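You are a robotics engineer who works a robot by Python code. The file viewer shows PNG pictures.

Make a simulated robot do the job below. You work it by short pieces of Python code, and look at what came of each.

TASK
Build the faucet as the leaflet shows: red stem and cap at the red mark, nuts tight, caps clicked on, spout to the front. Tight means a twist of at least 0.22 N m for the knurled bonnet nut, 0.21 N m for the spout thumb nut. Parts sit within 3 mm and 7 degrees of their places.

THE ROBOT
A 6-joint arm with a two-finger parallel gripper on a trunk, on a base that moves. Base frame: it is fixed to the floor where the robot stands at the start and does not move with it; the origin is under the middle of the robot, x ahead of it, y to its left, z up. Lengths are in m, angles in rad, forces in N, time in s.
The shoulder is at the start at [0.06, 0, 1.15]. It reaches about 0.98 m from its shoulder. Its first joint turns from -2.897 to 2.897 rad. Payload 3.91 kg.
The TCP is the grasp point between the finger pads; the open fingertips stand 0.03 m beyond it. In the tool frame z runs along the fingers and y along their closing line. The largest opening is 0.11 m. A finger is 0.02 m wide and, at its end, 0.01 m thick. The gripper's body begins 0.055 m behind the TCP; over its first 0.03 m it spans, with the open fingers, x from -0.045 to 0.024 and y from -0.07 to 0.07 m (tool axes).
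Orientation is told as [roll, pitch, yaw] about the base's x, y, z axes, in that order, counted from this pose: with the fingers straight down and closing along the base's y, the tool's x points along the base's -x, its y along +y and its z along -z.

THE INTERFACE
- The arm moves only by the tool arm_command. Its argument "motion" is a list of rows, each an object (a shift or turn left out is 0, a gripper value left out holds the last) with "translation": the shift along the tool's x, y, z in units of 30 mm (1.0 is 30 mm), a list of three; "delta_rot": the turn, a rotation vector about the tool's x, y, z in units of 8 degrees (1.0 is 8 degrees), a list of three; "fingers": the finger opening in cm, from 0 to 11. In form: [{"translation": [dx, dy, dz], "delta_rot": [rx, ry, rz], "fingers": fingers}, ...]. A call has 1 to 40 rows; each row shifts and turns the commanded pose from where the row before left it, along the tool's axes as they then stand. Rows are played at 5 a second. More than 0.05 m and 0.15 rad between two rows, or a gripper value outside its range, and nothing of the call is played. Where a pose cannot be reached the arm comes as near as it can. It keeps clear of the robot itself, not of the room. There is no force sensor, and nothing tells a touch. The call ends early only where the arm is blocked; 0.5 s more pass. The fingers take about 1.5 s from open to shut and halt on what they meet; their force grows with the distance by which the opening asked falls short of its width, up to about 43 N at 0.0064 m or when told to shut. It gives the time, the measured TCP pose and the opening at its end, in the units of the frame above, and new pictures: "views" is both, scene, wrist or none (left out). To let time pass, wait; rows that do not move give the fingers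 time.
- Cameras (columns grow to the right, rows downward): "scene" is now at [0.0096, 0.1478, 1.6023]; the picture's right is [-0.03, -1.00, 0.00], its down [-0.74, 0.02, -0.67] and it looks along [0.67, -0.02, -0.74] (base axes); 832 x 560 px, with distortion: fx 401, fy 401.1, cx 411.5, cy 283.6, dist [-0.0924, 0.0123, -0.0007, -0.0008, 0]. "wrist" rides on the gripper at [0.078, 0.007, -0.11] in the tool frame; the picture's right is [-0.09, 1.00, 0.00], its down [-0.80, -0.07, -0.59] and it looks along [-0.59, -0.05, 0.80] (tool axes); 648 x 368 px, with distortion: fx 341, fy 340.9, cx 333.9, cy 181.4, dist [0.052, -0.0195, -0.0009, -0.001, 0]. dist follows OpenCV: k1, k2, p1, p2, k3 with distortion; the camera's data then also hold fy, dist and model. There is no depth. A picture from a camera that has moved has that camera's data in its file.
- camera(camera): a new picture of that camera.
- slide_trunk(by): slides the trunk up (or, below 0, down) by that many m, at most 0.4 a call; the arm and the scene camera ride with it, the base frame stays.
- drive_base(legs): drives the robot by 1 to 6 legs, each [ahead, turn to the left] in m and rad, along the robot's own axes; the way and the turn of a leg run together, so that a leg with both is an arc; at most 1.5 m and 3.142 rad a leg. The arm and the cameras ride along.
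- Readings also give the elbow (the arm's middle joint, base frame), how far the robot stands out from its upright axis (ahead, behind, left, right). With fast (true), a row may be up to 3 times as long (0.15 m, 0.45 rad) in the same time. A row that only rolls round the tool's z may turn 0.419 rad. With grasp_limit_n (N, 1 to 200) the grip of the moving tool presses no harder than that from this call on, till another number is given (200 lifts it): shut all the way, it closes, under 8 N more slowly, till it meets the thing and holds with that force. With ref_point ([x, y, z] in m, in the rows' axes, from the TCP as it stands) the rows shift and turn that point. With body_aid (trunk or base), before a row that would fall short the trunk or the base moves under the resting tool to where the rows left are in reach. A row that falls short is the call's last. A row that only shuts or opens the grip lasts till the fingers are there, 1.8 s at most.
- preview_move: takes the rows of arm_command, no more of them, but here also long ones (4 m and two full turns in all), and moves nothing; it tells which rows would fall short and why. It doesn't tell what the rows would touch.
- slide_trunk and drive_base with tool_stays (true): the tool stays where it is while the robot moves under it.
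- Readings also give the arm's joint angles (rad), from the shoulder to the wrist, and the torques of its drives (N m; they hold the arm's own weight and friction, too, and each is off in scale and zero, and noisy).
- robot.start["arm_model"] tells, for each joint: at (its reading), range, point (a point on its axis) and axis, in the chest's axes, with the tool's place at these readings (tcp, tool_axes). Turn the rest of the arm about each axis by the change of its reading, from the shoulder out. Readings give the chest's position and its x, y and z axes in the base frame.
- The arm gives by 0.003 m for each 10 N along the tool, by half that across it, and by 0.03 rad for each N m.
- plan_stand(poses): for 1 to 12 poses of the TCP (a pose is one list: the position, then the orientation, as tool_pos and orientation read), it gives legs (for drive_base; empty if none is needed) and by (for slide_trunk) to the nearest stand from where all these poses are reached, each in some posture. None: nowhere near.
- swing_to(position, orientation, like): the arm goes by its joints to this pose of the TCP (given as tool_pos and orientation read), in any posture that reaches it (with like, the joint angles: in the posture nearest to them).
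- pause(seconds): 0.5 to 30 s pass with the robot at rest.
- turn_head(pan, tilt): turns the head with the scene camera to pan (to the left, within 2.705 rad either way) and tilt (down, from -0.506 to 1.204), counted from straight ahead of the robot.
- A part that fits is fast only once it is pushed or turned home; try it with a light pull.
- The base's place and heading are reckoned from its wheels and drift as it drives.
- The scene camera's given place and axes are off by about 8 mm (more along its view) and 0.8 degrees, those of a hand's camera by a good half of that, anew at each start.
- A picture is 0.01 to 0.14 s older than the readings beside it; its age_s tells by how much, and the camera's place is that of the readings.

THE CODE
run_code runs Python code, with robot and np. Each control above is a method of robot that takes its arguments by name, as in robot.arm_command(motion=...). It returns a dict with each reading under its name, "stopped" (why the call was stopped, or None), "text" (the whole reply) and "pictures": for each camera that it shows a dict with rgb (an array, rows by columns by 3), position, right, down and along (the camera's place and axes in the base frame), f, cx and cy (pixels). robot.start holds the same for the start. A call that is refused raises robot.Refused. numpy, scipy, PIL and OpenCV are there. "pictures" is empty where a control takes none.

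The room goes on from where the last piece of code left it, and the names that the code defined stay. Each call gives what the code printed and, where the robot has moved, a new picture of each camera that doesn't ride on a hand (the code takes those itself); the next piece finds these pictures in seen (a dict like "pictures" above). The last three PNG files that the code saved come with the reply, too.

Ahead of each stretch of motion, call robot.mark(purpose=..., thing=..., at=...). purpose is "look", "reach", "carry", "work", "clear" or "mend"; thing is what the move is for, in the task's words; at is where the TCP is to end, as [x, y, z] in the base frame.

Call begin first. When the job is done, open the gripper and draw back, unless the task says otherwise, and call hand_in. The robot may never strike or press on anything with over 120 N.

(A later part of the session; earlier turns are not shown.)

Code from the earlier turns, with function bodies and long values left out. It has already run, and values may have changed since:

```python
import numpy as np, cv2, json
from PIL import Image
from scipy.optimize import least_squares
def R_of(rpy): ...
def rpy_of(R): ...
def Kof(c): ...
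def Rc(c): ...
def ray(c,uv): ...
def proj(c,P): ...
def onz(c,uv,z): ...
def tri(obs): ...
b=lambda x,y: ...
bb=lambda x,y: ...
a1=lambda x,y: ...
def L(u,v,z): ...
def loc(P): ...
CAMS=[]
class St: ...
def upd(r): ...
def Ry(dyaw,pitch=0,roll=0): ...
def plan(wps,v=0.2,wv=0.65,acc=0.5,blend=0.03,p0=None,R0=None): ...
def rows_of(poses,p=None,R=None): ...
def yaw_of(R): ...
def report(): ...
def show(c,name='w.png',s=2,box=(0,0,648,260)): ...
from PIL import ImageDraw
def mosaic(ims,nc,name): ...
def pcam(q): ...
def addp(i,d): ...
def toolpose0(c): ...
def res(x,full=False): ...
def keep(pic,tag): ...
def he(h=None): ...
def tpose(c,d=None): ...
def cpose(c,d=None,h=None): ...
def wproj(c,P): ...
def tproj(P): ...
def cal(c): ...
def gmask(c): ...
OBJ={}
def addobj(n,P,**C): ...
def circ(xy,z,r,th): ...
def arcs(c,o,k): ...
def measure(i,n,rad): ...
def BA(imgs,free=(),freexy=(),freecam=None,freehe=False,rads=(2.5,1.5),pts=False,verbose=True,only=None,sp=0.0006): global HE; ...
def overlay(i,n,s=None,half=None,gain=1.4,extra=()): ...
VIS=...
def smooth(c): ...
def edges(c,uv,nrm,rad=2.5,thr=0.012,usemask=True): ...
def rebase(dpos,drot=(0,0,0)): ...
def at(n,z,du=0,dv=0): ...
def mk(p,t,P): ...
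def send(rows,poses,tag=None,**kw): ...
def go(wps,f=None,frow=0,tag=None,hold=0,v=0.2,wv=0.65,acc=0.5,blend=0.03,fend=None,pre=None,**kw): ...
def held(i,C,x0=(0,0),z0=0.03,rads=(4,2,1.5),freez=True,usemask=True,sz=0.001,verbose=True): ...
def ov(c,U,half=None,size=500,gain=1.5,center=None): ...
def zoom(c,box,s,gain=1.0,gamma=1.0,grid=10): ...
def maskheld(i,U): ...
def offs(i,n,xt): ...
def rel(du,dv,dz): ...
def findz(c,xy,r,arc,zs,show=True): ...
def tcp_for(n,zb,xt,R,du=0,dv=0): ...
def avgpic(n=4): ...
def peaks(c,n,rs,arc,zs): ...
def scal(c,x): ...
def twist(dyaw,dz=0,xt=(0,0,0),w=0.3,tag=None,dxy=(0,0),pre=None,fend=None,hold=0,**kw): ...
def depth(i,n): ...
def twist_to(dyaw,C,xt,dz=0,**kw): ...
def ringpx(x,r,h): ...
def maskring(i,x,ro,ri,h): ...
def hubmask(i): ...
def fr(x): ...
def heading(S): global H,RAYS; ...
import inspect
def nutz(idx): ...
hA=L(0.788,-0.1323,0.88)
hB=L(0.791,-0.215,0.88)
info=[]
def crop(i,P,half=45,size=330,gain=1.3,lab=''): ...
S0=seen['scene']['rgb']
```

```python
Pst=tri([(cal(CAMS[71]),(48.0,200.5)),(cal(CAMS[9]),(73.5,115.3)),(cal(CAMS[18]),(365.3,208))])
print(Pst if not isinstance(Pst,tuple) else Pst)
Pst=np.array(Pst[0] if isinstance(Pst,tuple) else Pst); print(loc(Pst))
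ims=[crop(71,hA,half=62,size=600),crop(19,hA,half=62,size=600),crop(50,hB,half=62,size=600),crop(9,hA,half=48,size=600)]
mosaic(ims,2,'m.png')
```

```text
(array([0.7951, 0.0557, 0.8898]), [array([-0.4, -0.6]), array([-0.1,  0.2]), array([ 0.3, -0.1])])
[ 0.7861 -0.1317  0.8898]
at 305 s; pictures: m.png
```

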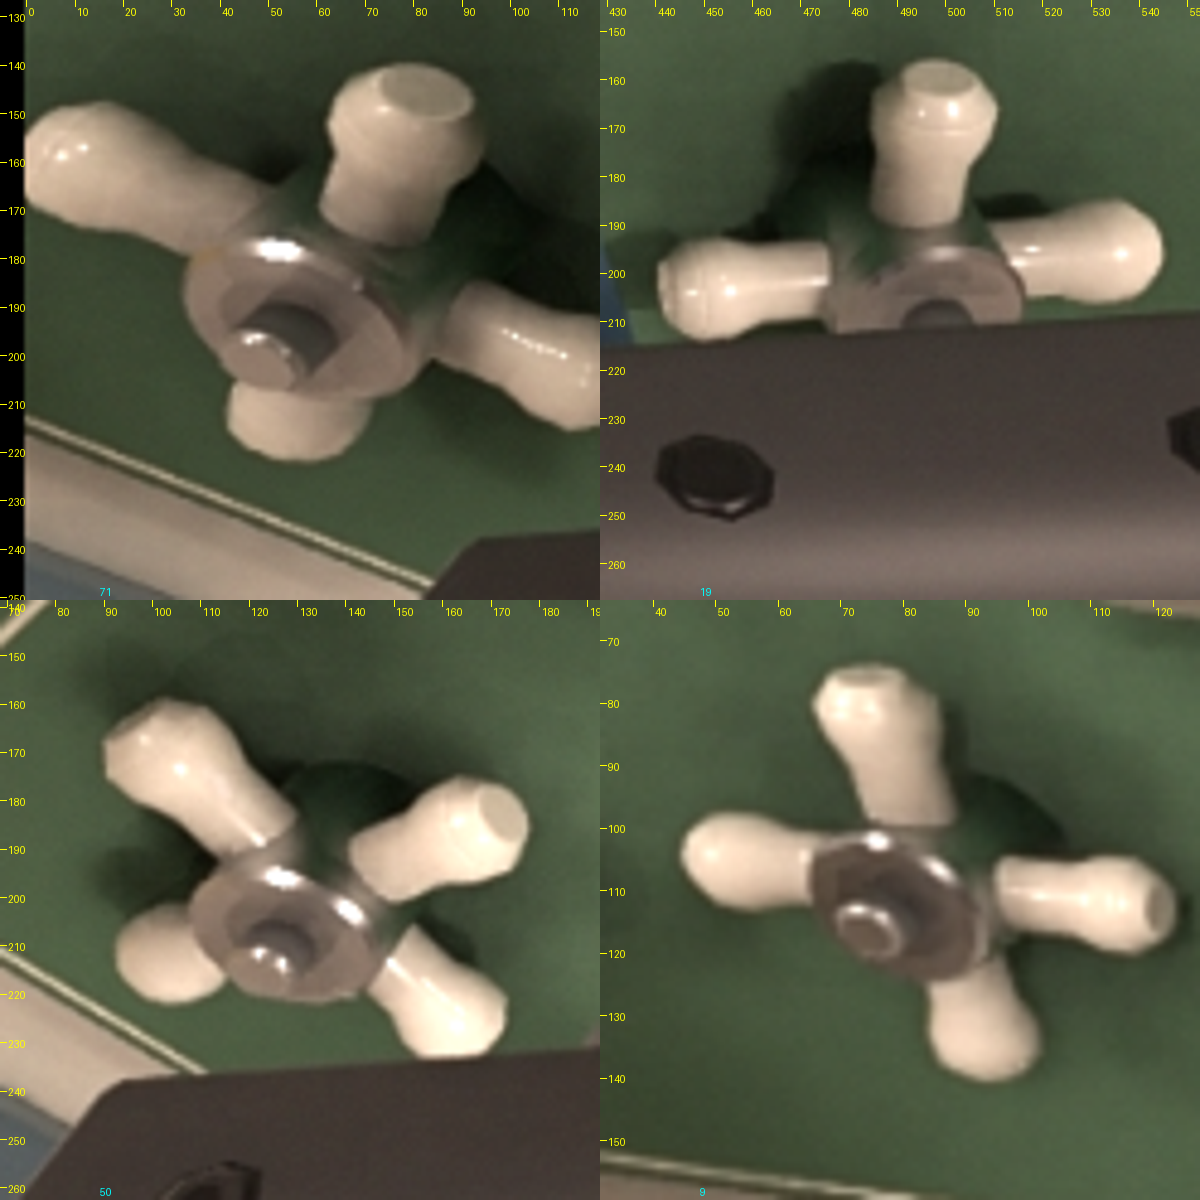

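```python
from scipy import ndimage as ndi
def whitepts(i,P,half=70,thr=None):
    "subpixel outline points of the white arms"
    c=CAMS[i];u=wproj(c,P[None])[0];x0,y0=max(0,int(u[0])-half),max(0,int(u[1])-half)
    a=c['rgb'][y0:int(u[1])+half,x0:int(u[0])+half].astype(np.float32);S=4
    a=cv2.resize(a,None,fx=S,fy=S,interpolation=cv2.INTER_CUBIC);rch=a[...,0]
    thr=thr or 0.5*(np.percentile(rch,95)+np.percentile(rch,35))*0.92
    m=(rch>thr).astype(np.uint8);cs,_=cv2.findContours(m,cv2.RETR_LIST,cv2.CHAIN_APPROX_NONE)
    U=np.concatenate([k[:,0,:][::4] for k in cs if len(k)>60]).astype(float)
    ok=(U[:,0]>2)&(U[:,1]>2)&(U[:,0]<a.shape[1]-3)&(U[:,1]<a.shape[0]-3);U=U[ok]
    return (U+0.5)/S-0.5+[x0,y0]
def armres(o,E,C,yaw,g):
    "distance (m) of rays to the arm model; C = centre of the cross (base), g=(r neck, r bulb, s bulb)"
    best=np.full(len(E),1.0);sb=np.zeros(len(E))
    for k in range(4):
        a=L(np.cos(yaw+k*np.pi/2),np.sin(yaw+k*np.pi/2),0)
        for s in list(np.linspace(0.011,g[2],15))+[None]:
            X=C+a*(g[2] if s is None else s)-o;d=np.linalg.norm(X-(E@X)[:,None]*E,axis=1)-(g[1] if s is None else g[0])
            best=np.minimum(best,d)
    return best
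def rays_of(i,U):
    cc=cal(CAMS[i]);E=np.array([ray(cc,u) for u in U]);return cc['position'],E/np.linalg.norm(E,axis=1)[:,None]
def fithandle(imgs,x0,g0,freeg=False,freez=True,half=70,thr=None):
    D=[];x=np.r_[x0,g0]
    for i in imgs:
        U=whitepts(i,L(*x0[:3]),half,thr);o,E=rays_of(i,U)
        # leave out the hub
        k=np.ones(len(U),bool)
        for dz in (0,0.005,0.01,0.015):
            X=L(x0[0],x0[1],x0[2]+dz)-o;k&=np.linalg.norm(X-(E@X)[:,None]*E,axis=1)>(0.013 if dz<0.012 else 0.006)
        D.append((o,E[k],U[k]))
    for sc in (0.002,0.0008,0.0003):
        K=[np.abs(armres(o,E,L(*x[:3]),x[3],x[4:]))<3*sc+0.0005 for o,E,U in D]
        def f(x):
            e=np.concatenate([armres(o,E[k],L(*x[:3]),x[3],x[4:]) for (o,E,U),k in zip(D,K)])/sc
            return np.r_[np.sign(e)*np.sqrt(np.log1p(e**2)),(x[4:]-g0)/(0.003 if freeg else 1e-6),(x[2]-x0[2])/(0.003 if freez else 1e-6)]
        s=least_squares(f,x,x_scale=[.001,.001,.001,.03,.001,.001,.001]);x=s.x
    print('handle',np.round(x[:3],4),'yaw deg %.1f'%np.degrees(x[3]),'g',np.round(x[4:]*1000,2),'n',[int(k.sum()) for k in K],'med mm %.2f'%(np.median(np.abs(s.fun))*0.3))
    return x,[U[k] for (o,E,U),k in zip(D,K)]
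xA,UA=fithandle([9,18,19,71],[0.7861,-0.1317,0.875,0.0],np.array([0.0045,0.006,0.025]),freeg=True)
GH=xA[4:].copy()
xB,UB=fithandle([50,0],[0.789,-0.214,xA[2],0.0],GH,freez=False)
mosaic([ov(CAMS[i],U,62,400) for i,U in zip([9,18,19,71,50,0],UA+UB)],3,'m.png')
```

```text
handle [ 0.7866 -0.1311  0.8753] yaw deg 2.3 g [ 4.48  6.31 23.75] n [171, 86, 181, 226] med mm 0.18
handle [ 0.7928 -0.2141  0.8753] yaw deg -12.5 g [ 4.48  6.31 23.75] n [194, 78] med mm 0.18
at 305 s; pictures: m.png
```

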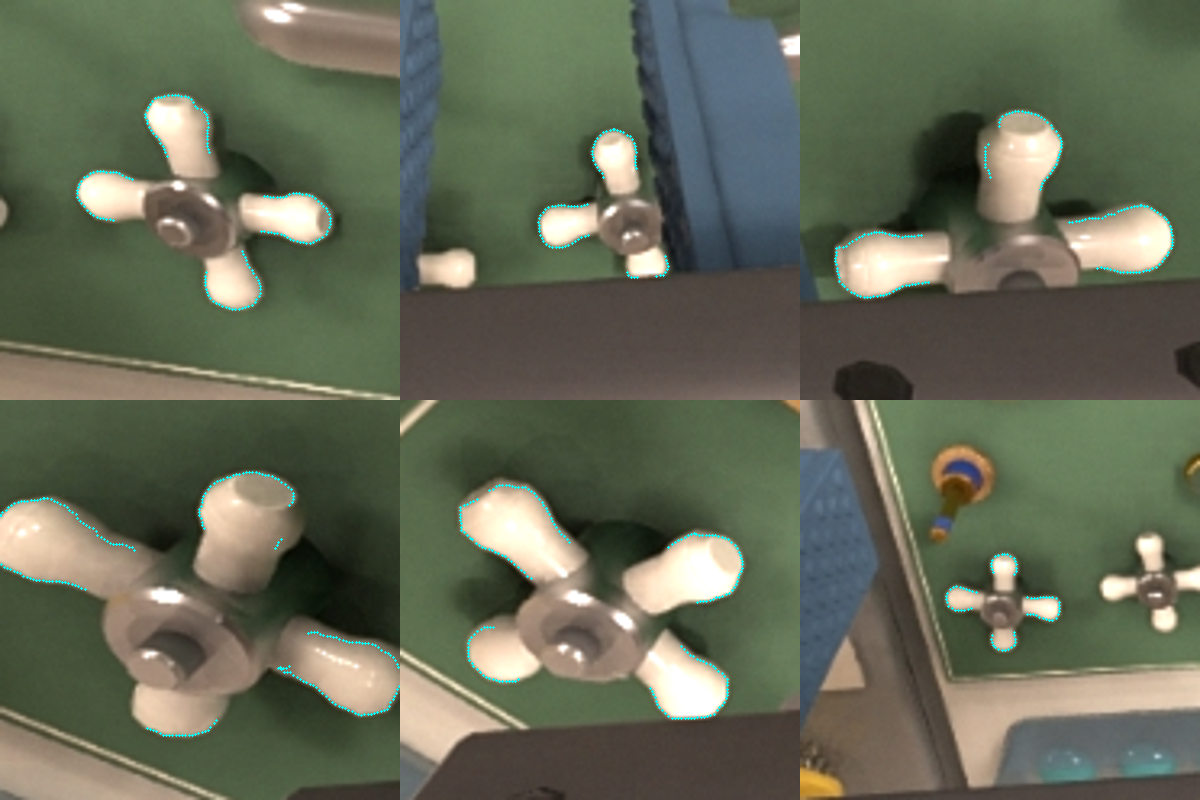

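```python
yA=xA[3]+np.radians(45-180)
RA=Ry(yA)
mk('clear','thumb nut',rel(0,0,0.03))
go([(rel(0,0,0.004),None)],pre=5.0,v=0.05)
Ph=L(xA[0],xA[1],0.935)
mk('reach','cross handle',L(xA[0],xA[1],0.899))
c=go([(rel(0,0,0.04),None),(L(xA[0]-0.01,xA[1]+0.005,1.03),RA),(Ph,RA)],tag='hoverHA',blend=0.04)
show(c)
```

```text
t=306.0 loc [0.6538 0.1546 0.9969] yaw -1.399 err mm [ 1.4  0.3 -1. ] rot mrad [ 1.7 -3.8  1. ] w 0.0498 stopped None 
   q [-0.356  0.562  0.     1.909  0.     0.667  1.756] tq [ -0.15 -19.28   0.6   -7.5    0.15  -0.22   0.21]
t=309.3 loc [ 0.7874 -0.1294  0.9344] yaw -2.314 err mm [ 0.8  1.7 -0.6] rot mrad [-0.8  2.1  2.1] w 0.0498 stopped None 
   q [ 0.175  0.878  0.     1.487 -0.003  0.777  2.142] tq [  0.46 -25.65   0.71  -7.6    0.2   -0.39   0.14]
   cam# 105
Traceback (most recent call last):
  File "code128", line 8, in <module>
    show(c)
    ~~~~^^^
  File "code7", line 64, in show
    crop(c,box,s,name)
    ~~~~^^^^^^^^^^^^^^
  File "code124", line 11, in crop
    u=wproj(CAMS[i],P[None])[0];box=(int(u[0])-half,int(u[1])-half,int(u[0])+half,int(u[1])+half)
            ~~~~^^^
TypeError: list indices must be integers or slices, not dict
at 309 s; pictures: scene
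```

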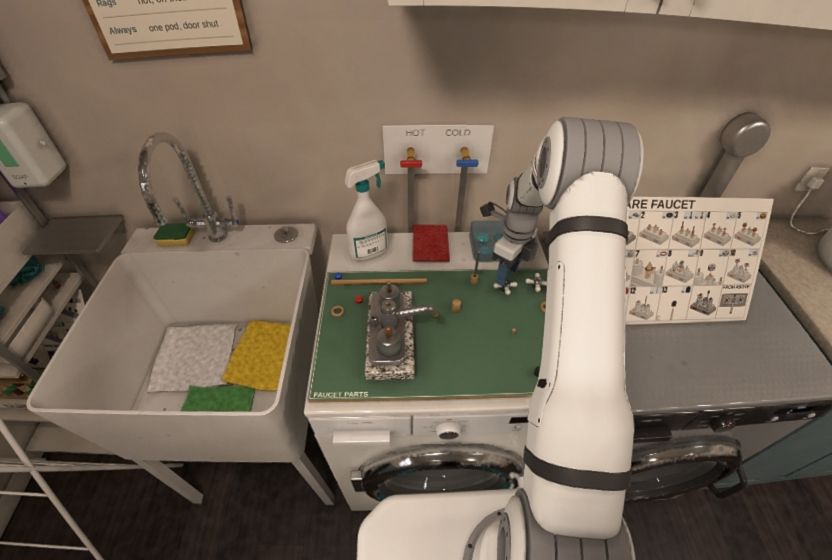

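```python
cropP=crop
def show(c,name='w.png'):
    Image.fromarray(cv2.resize(c['rgb'][:260],None,fx=2,fy=2,interpolation=cv2.INTER_CUBIC)).save(name)
show(CAMS[105])
xA1,U1=fithandle([105],list(xA[:4]),GH,freez=False,half=80)
xB1,U2=fithandle([105],list(xB[:4]),GH,freez=False,half=80)
print(loc(tpose(CAMS[105])[0]))
mosaic([ov(CAMS[105],U1[0],80,500),ov(CAMS[105],U2[0],80,500)],2,'m.png')
```

```text
handle [ 0.7856 -0.1323  0.8753] yaw deg 2.4 g [ 4.48  6.31 23.75] n [233] med mm 0.17
handle [ 0.7911 -0.2201  0.8753] yaw deg 0.5 g [ 4.48  6.31 23.75] n [70] med mm 0.21
[ 0.7877 -0.1302  0.9341]
at 309 s; pictures: w.png, m.png
```

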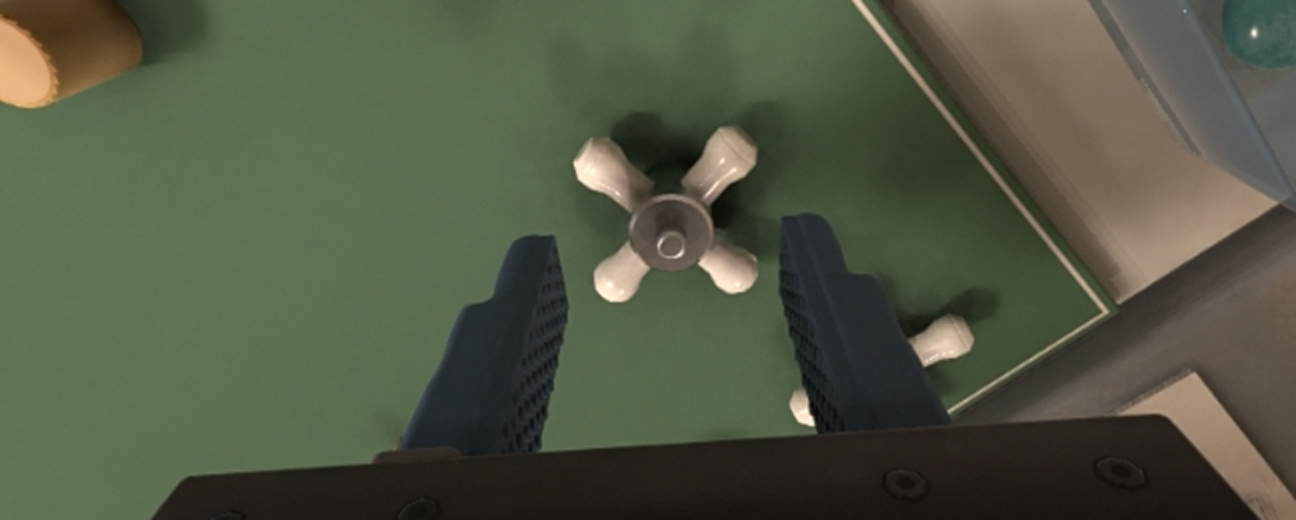

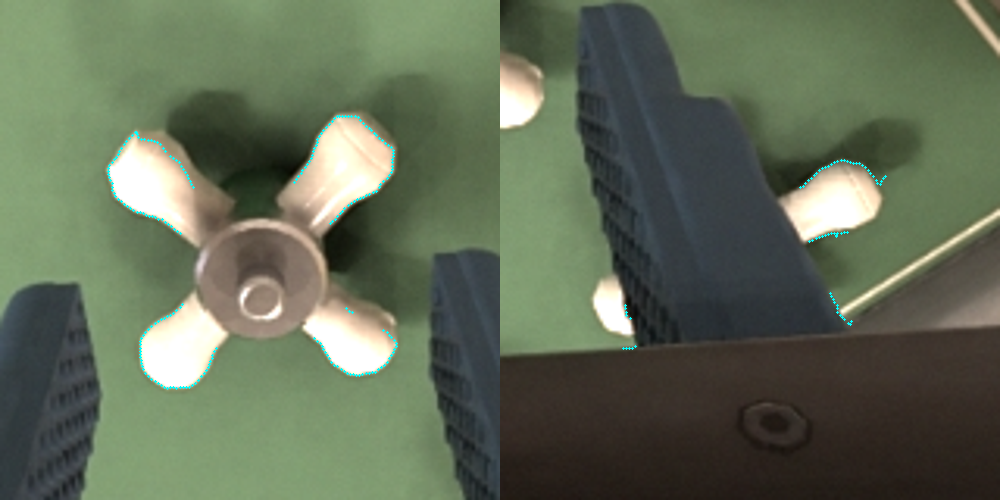

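```python
P=rel(-0.0016,-0.0018,-0.035)
mk('reach','cross handle',P)
c=go([(P,None)],v=0.1,fend=0,grasp_limit_n=22,tag='gripHA')
show(c)
p,R=tpose(c)
xh,U=fithandle([len(CAMS)-1],list(xA1[:4]),GH,freez=False,half=80)
print('tool', np.round(R.T@(L(*xh[:3])-p)*1000,2))
```

```text
t=315.4 loc [ 0.7853 -0.1315  0.8986] yaw -2.314 err mm [ 0.3  1.4 -1.4] rot mrad [-0.8  2.1  2.1] w 0.0330 stopped None 
   q [ 0.178  0.932  0.     1.492 -0.003  0.719  2.138] tq [  0.28 -26.22   0.71  -7.61   0.16  -0.34   0.15]
   cam# 106
handle [ 0.7847 -0.132   0.8753] yaw deg 2.8 g [ 4.48  6.31 23.75] n [232] med mm 0.21
tool [-0.98 -0.36 23.72]
at 316 s; pictures: scene, w.png
```

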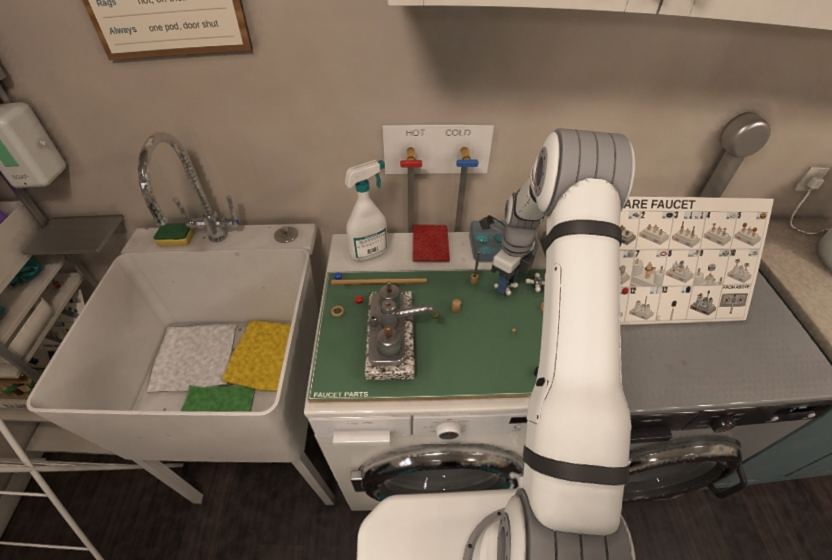

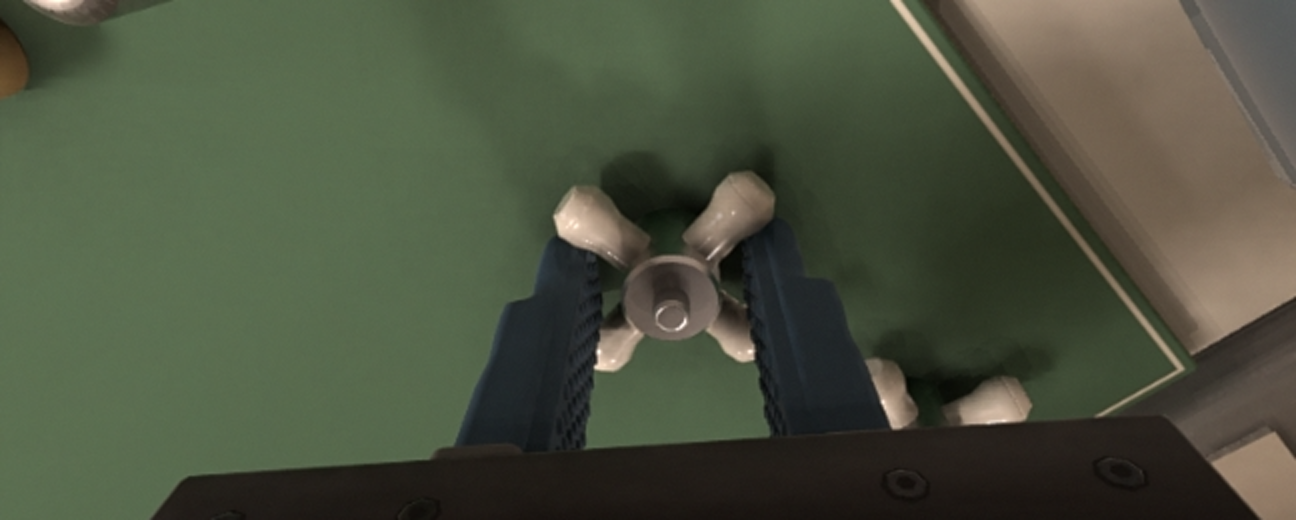

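```python
HND={'t':(0.022,0.0105,'far'),'s':(0.029,0.0033,'all')}
xh_,U=held(106,HND,x0=(-0.001,-0.0003),z0=0.038,usemask=False,freez=False)
ims=[ov(CAMS[106],U,40,330)]
for i,n in [(95,'topR'),(97,'topR'),(101,'topR'),(104,'topR'),(99,'topR'),(95,'topB'),(97,'topB'),(101,'topB'),(104,'topB'),(91,'topB'),(93,'topB')]:
    ims.append(cropP(i,np.r_[OBJ[n]['xy'],0.976],half=15,size=330,gain=1.2,lab=n))
mosaic(ims,4,'m.png')
```

```text
held (tool mm) [-1.65 -0.15 38.  ] n 104 res 0.4
at 316 s; pictures: m.png
```

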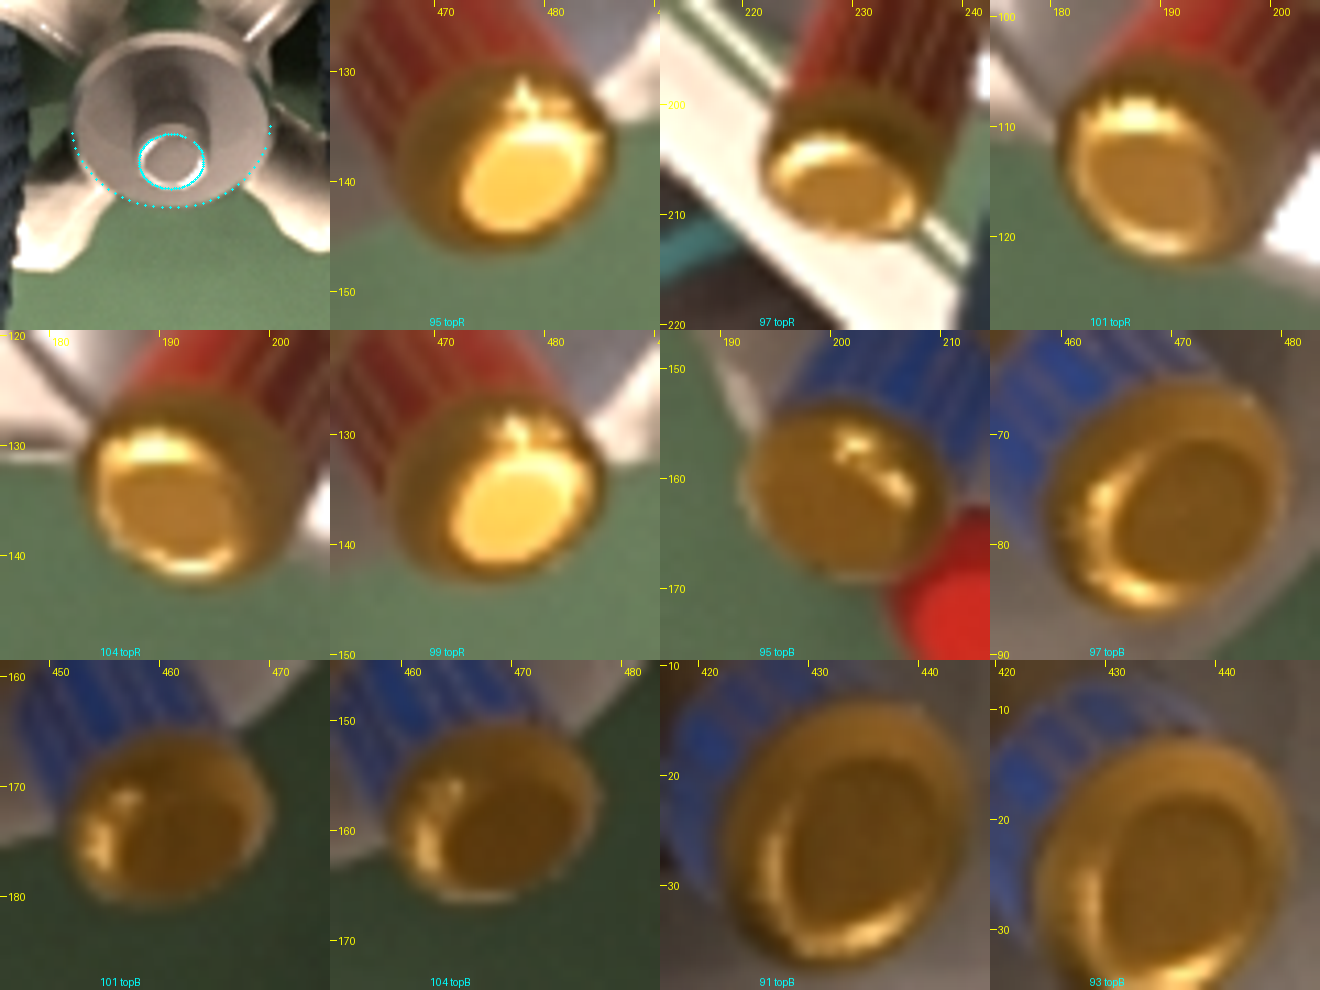

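```python
TR={95:(478.4,140.3),97:(228.7,208.7),101:(188.6,115.1),104:(190.8,136.5),99:(477.5,136.9)}
TB={95:(200.2,163.5),97:(471.5,76.9),101:(462.3,174.5),104:(470.0,160.1),91:(435.2,25.6),93:(437.0,24.8)}
PR,e=tri([(cal(CAMS[j]),uv) for j,uv in TR.items()]);print(loc(PR),e)
PB,e=tri([(cal(CAMS[j]),uv) for j,uv in TB.items()]);print(loc(PB),e)
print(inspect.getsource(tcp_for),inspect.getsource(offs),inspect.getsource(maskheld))
```

```text
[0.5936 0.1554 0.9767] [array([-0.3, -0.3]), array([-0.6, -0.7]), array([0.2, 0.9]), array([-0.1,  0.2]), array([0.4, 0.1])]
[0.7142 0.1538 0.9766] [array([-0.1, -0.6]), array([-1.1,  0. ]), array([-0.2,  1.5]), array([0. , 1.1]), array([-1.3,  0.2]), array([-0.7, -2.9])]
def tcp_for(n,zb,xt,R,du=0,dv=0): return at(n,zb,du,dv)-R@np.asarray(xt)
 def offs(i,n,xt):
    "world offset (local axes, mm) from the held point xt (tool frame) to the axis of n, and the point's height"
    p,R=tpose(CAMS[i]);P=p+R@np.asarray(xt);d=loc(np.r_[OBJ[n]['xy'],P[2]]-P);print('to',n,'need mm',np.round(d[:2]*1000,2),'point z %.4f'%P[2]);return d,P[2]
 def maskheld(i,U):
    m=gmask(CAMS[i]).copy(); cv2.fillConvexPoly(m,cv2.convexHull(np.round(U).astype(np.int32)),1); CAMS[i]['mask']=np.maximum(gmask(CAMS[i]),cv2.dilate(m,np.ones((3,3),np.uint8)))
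at 316 s; pictures: none, as the robot has not moved
```

```python
for n,P in (('topR',PR),('topB',PB)):
    addobj(n,P,f=(0.9766,0.0025,'all'),t=(0.9745,0.004,'far'),b0=(0.9660,0.004,'near'))
xt=np.array([-0.0012,-0.0003,0.038])
dy=xh[3]-yaw_of(tpose(CAMS[106])[1]); print(np.degrees(dy))
RB=Ry(np.radians(-0.8)-dy)
P=tcp_for('topB',0.983,xt,RB,du=-0.001,dv=-0.0005)
mk('carry','cross handle',tcp_for('topB',0.962,xt,RB))
c=go([(rel(0,0,0.14),None),(P+[0,0,0.022],RB),(P,RB)],tag='hOverB',blend=0.05)
show(c)
```

```text
135.42771375570138
t=318.9 loc [0.7154 0.1525 1.0209] yaw -2.379 err mm [ 1.1 -1.4 -0.1] rot mrad [ 2.8 -0.1 -1.4] w 0.0327 stopped None 
   q [-0.316  0.634  0.     1.686  0.003  0.824  2.69 ] tq [  0.32 -22.52   0.83  -8.06   0.22  -0.39   0.12]
   cam# 107
at 319 s; pictures: scene, w.png
```

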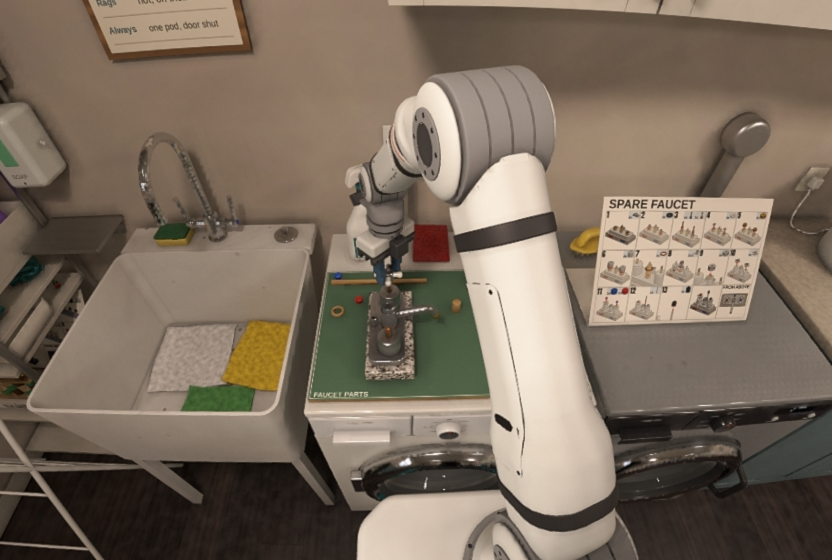

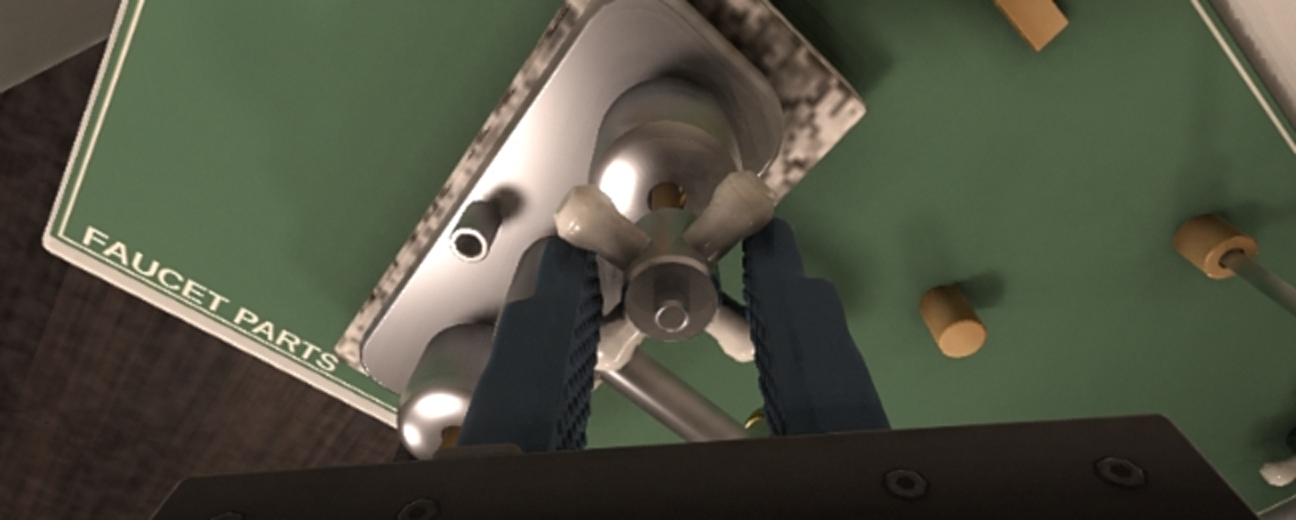

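```python
VIS[107]=['guide']; BA([107])
x_,U=held(107,HND,x0=(-0.0015,-0.0003),z0=0.038,usemask=False,freez=False)
offs(107,'topB',xt)
def shaft(i,xy,zs,r=0.004):
    c=CAMS[i];o=cal(c)['position'];d=np.r_[xy-o[:2],0];d/=np.linalg.norm(d);n=np.array([-d[1],d[0],0])
    return np.concatenate([wproj(c,np.array([np.r_[xy,z]+s*r*n for z in zs])) for s in (-1,1)])
Us=shaft(107,OBJ['topB']['xy'],np.linspace(0.945,0.975,11))
Ub=tproj(np.array([[xt[0]+0.0105*np.cos(t),xt[1]+0.0105*np.sin(t),xt[2]] for t in np.linspace(-1.5,1.5,15)]))
mosaic([overlay(107,'guide',450),ov(CAMS[107],np.r_[Us,Ub],30,450,1.6),ov(CAMS[107],U,40,450)],3,'m.png')
```

```text
edge med px 0.42 n=23
 img 107 hOverB tcp [0.7155 0.1532 1.0205] dp [ 0.07 -0.    0.  ] [-0. -0. -0.] true-cmd [ 1.28 -0.67 -0.55] [ 2.7  2.  -2.3]
held (tool mm) [-1.78 -0.28 38.  ] n 108 res 0.45
to topB need mm [-0.2   1.06] point z 0.9825
at 319 s; pictures: m.png
```

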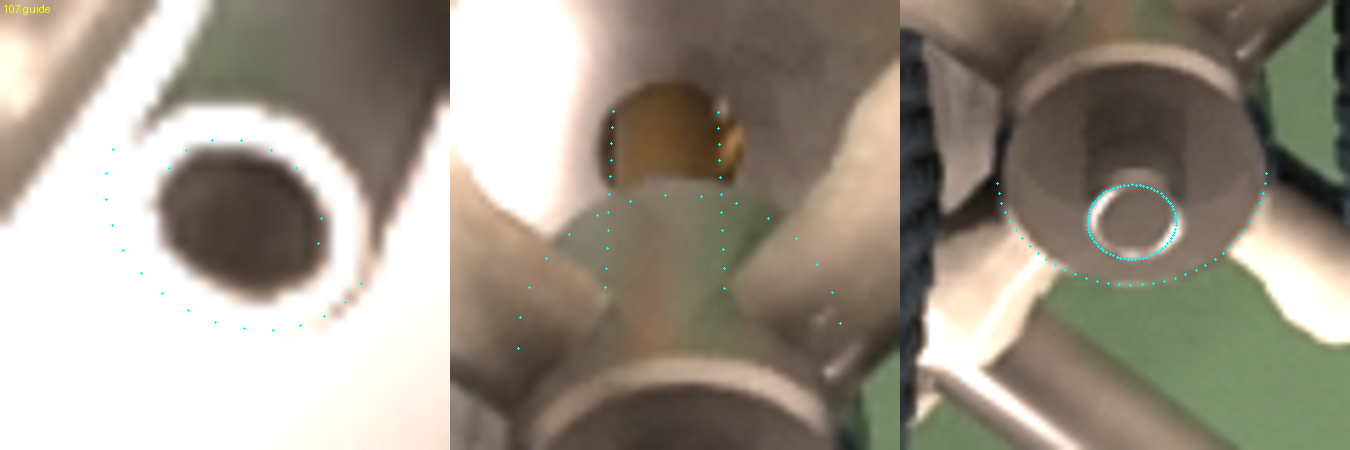

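```python
P=rel(-0.0002,0.001,-0.0135)
mk('carry','cross handle',P)
c=go([(rel(-0.0002,0.001,-0.003),None),(P,None)],v=0.02,blend=0.002,tag='hDownB')
i=len(CAMS)-1; VIS[i]=['guide']; BA([i])
x_,U=held(i,HND,x0=(-0.0015,-0.0003),z0=0.038,usemask=False,freez=True)
offs(i,'topB',xt); show(c)
```

```text
t=320.5 loc [0.7142 0.1532 1.0078] yaw -2.379 err mm [ 0.2 -1.7  0.3] rot mrad [ 2.1  0.7 -1.4] w 0.0327 stopped None 
   q [-0.318  0.656  0.     1.691  0.003  0.799  2.691] tq [  0.56 -22.43   0.69  -9.04   0.31  -0.91   0.13]
   cam# 108
edge med px 0.34 n=25
 img 108 hDownB tcp [0.715  0.1541 1.0069] dp [ 0.14 -0.19 -0.05] [-0. -0.  0.] true-cmd [ 0.98 -0.77 -0.56] [ 1.2  3.9 -1.3]
held (tool mm) [-2.13 -0.33 38.59] n 108 res 0.33
to topB need mm [0.37 0.22] point z 0.9689
at 321 s; pictures: scene, w.png
```

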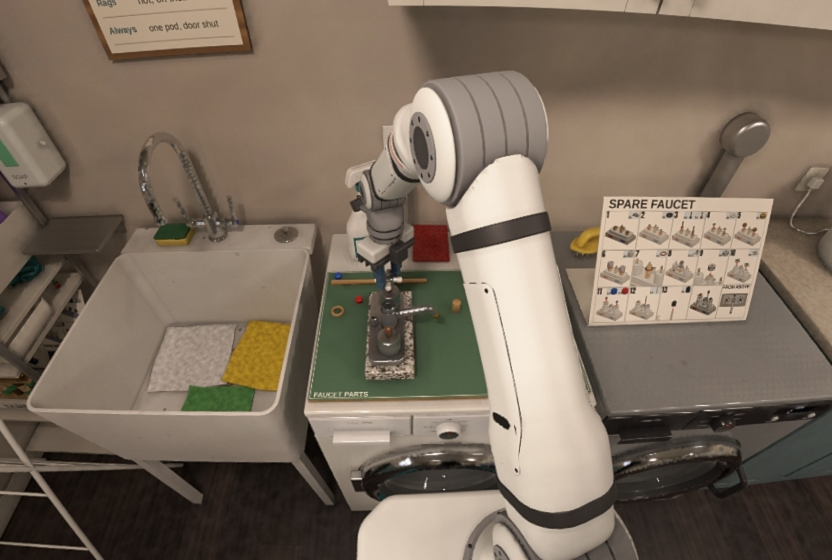

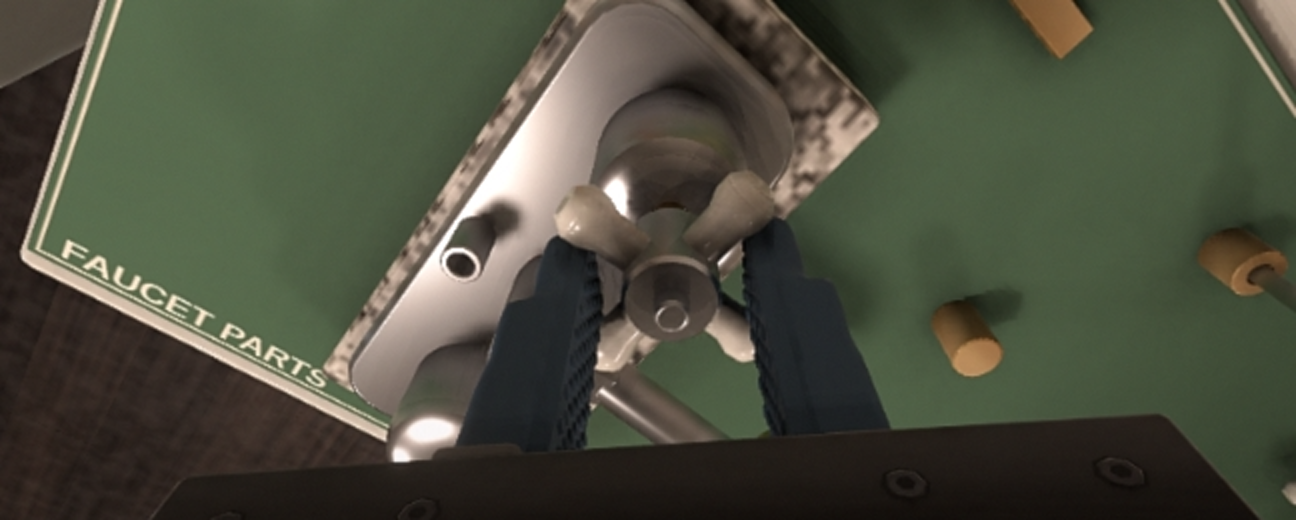

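```python
P=rel(0,0,-0.007)
mk('work','cross handle',P)
c=go([(P,None)],v=0.015,tag='hDownB2')
def chk(i,C,xt,n,vis=None,z0=None):
    VIS[i]=vis or ['guide']; BA([i])
    x_,U=held(i,C,x0=xt[:2],z0=z0 or xt[2],usemask=False,freez=True)
    offs(i,n,xt); return x_,U
chk(len(CAMS)-1,HND,xt,'topB'); show(c)
```

```text
t=322.0 loc [0.7148 0.1542 0.9999] yaw -2.379 err mm [ 0.7 -0.7 -0.6] rot mrad [ 1.4 -0.  -1.4] w 0.0327 stopped None 
   q [-0.319  0.667  0.     1.695  0.     0.784  2.695] tq [ -1.12 -22.68   0.8   -9.21   0.47  -1.01   0.2 ]
   cam# 109
edge med px 0.26 n=25
 img 109 hDownB2 tcp [0.7148 0.1541 0.9998] dp [-0.08 -0.16  0.11] [-0.  0.  0.] true-cmd [ 0.79 -0.78 -0.7 ] [ 0.9  2.2 -1.6]
held (tool mm) [-0.78 -0.05 37.94] n 103 res 0.57
to topB need mm [0.49 0.24] point z 0.9618
at 322 s; pictures: scene, w.png
```

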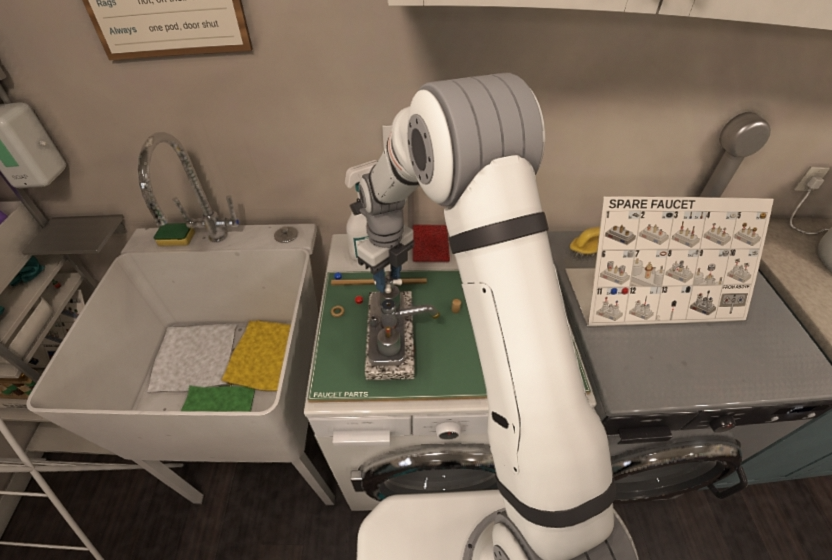

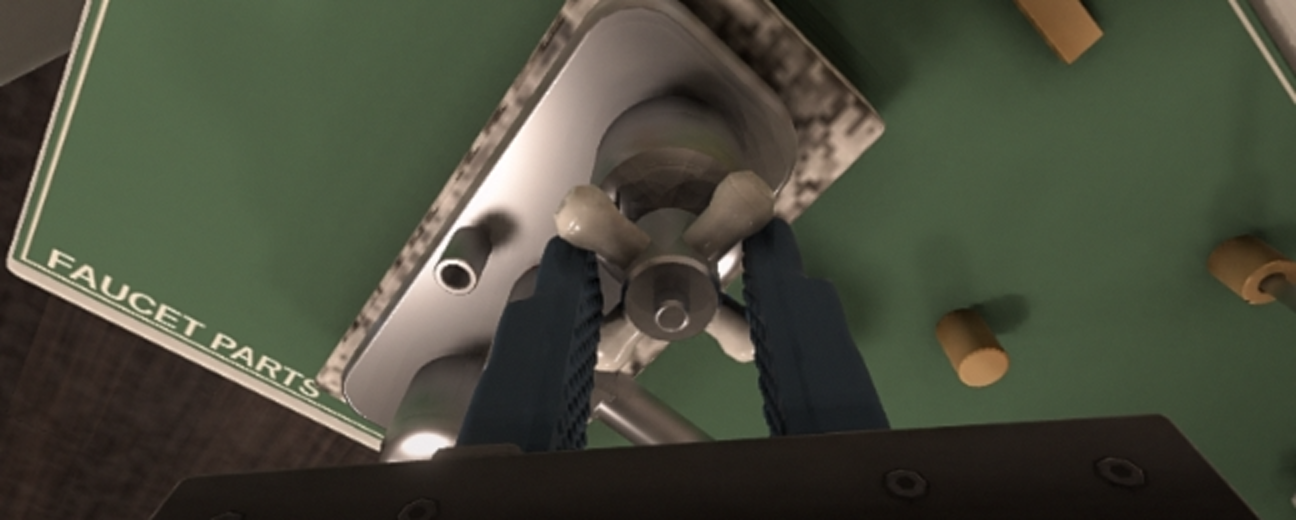

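```python
P=rel(0,0,-0.0065)
mk('work','cross handle',P)
c=go([(P,None)],v=0.015,tag='hDownB3')
chk(len(CAMS)-1,HND,xt,'topB'); show(c)
def dif(i,j,box=(270,70,400,200),s=5):
    a,b_=[CAMS[k]['rgb'][box[1]:box[3],box[0]:box[2]] for k in (i,j)]
    Image.fromarray(np.hstack([cv2.resize(np.clip(m*1.5,0,255).astype(np.uint8),None,fx=s,fy=s,interpolation=cv2.INTER_CUBIC) for m in (a,b_)])).save('z.png')
dif(109,110)
```

```text
t=323.3 loc [0.7144 0.1548 0.997 ] yaw -2.380 err mm [ 0.4 -0.1  3. ] rot mrad [-0.6  5.  -2.4] w 0.0328 stopped None 
   q [-0.318  0.675  0.     1.691  0.002  0.78   2.695] tq [ -0.78 -19.44   0.7   -8.27   0.48  -1.56   0.18]
   cam# 110
edge med px 0.38 n=24
 img 110 hDownB3 tcp [0.7144 0.1545 0.9977] dp [-0.66 -0.18  0.45] [0.  0.2 0.1] true-cmd [ 0.33 -0.37  3.71] [-0.3  5.2 -1.3]
held (tool mm) [-0.82 -0.03 37.99] n 99 res 0.59
to topB need mm [ 1.07 -0.12] point z 0.9597
at 323 s; pictures: scene, w.png, z.png
```

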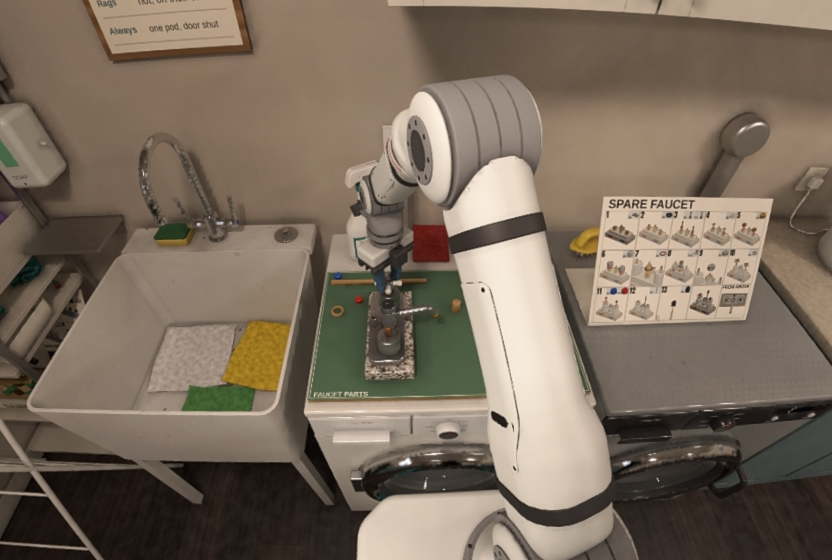

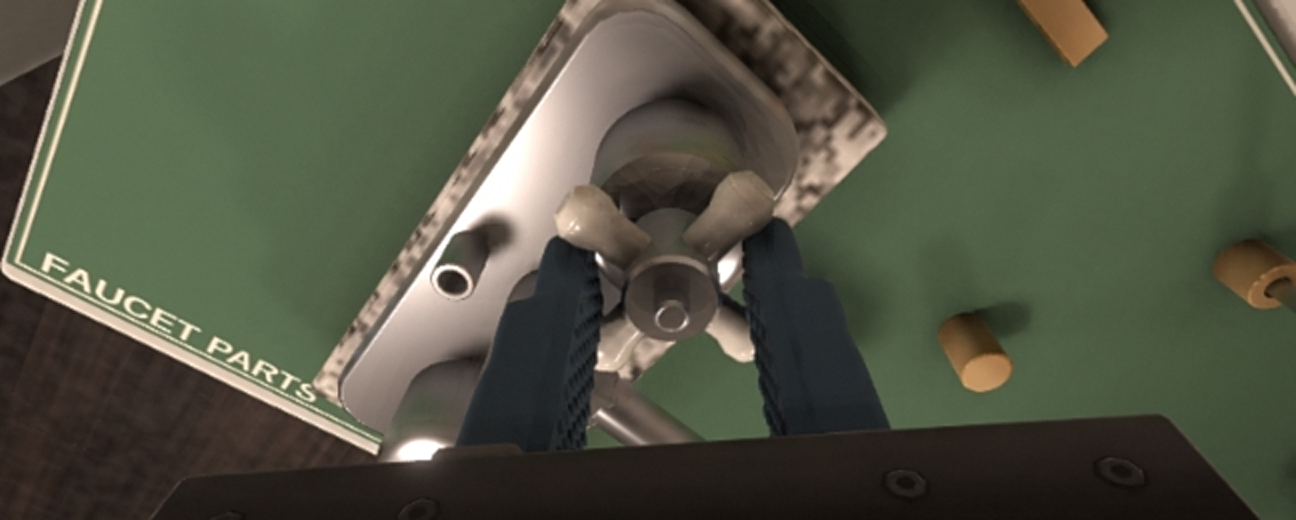

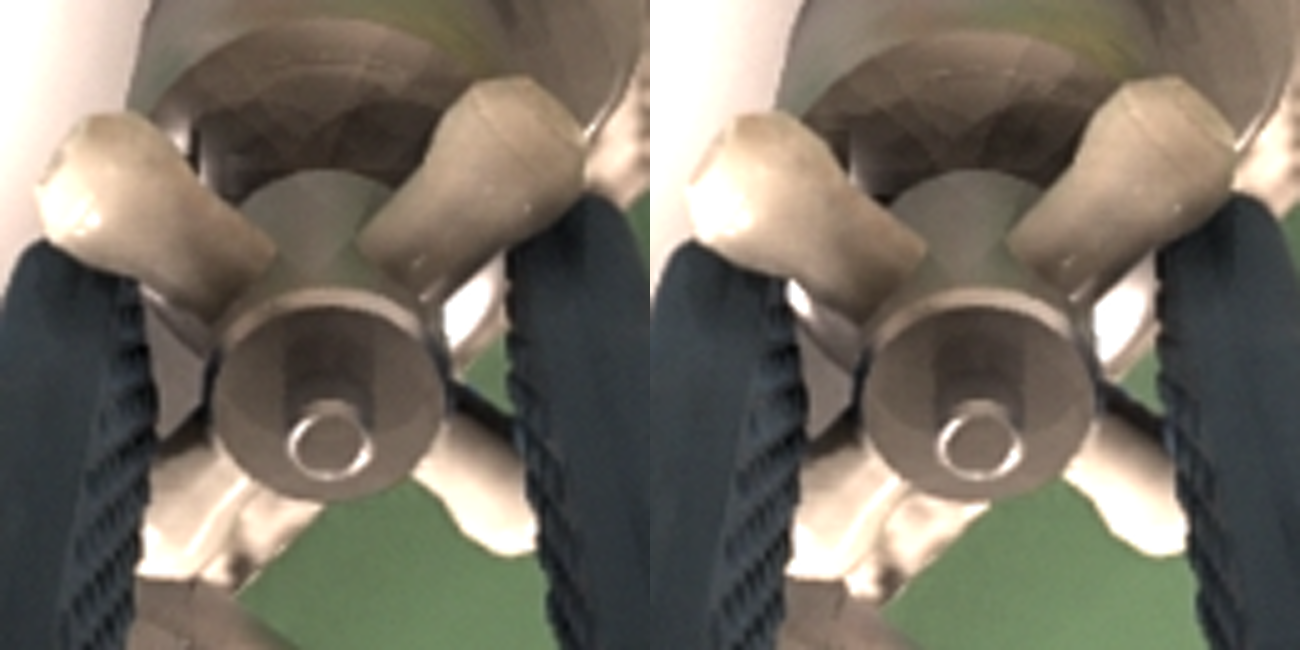

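```python
P=rel(0,0,-0.004)
mk('work','cross handle',P)
c=go([(P,None)],v=0.015,tag='hPressB',grasp_limit_n=35,pre=0)
chk(len(CAMS)-1,HND,xt,'topB'); dif(110,111)
```

```text
t=324.7 loc [0.7145 0.1548 0.9969] yaw -2.380 err mm [ 0.5 -0.1  6.9] rot mrad [-2.   6.4 -2.4] w 0.0323 stopped None 
   q [-0.319  0.677  0.     1.688 -0.002  0.782  2.697] tq [ -1.08 -13.41   0.77  -6.4    0.54  -1.9    0.15]
   cam# 111
edge med px 0.31 n=24
 img 111 hPressB tcp [0.7145 0.1549 0.9976] dp [-0.58  0.01  0.38] [0.  0.2 0.1] true-cmd [ 0.49 -0.05  7.56] [-2.   5.8 -1.4]
held (tool mm) [-0.78 -0.05 37.91] n 99 res 0.6
to topB need mm [ 0.94 -0.37] point z 0.9596
at 325 s; pictures: scene, z.png
```

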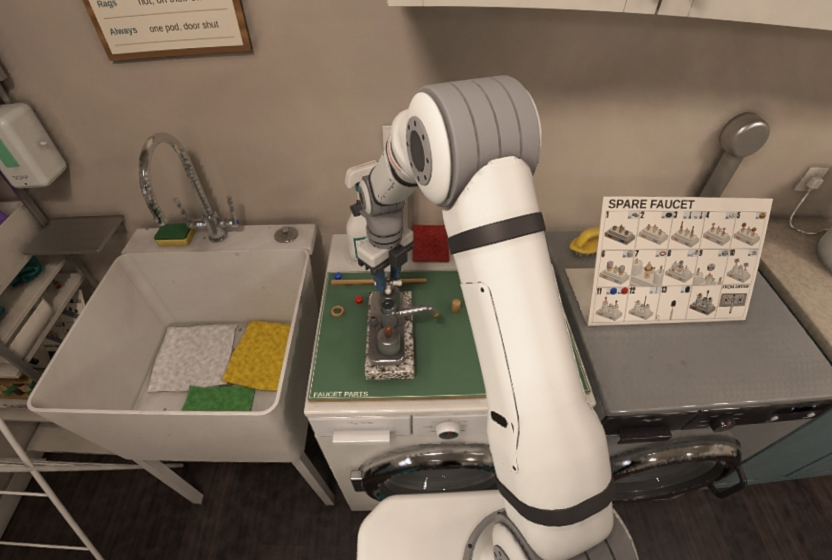

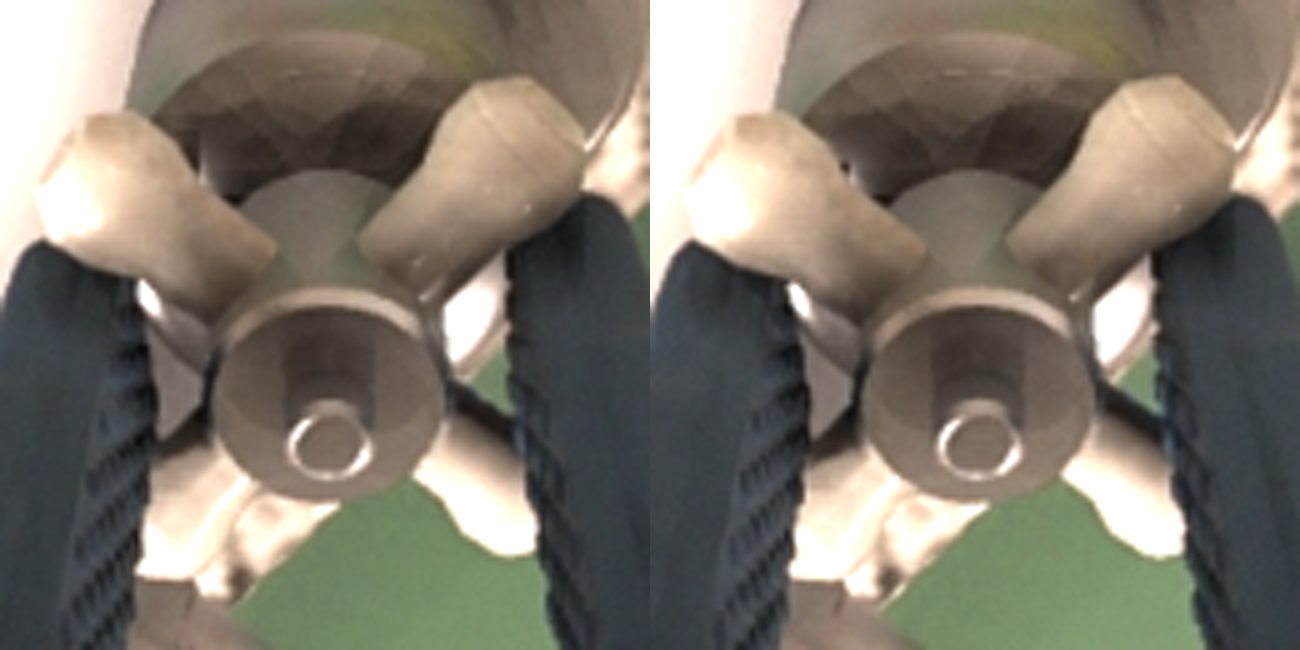

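```python
P=rel(0,0,0.0115)
mk('work','cross handle',P)
c=go([(P,None)],v=0.02,tag='hPullB')
chk(len(CAMS)-1,HND,xt,'topB'); dif(111,112)
```

```text
t=326.3 loc [0.7147 0.1542 1.    ] yaw -2.379 err mm [ 0.6 -0.7 -1.5] rot mrad [-1.9  7.8 -1.4] w 0.0323 stopped None 
   q [-0.319  0.668  0.     1.689 -0.002  0.792  2.697] tq [ -0.83 -24.28   0.93 -10.12   0.46  -1.21   0.12]
   cam# 112
edge med px 0.28 n=25
 img 112 hPullB tcp [0.7155 0.1541 1.    ] dp [-0.37  0.09  0.31] [0.  0.1 0. ] true-cmd [ 1.44 -0.76 -1.5 ] [-3.3  8.6 -1.8]
held (tool mm) [-0.78  0.01 37.86] n 103 res 0.58
to topB need mm [0.09 0.39] point z 0.9620
at 326 s; pictures: scene, z.png
```

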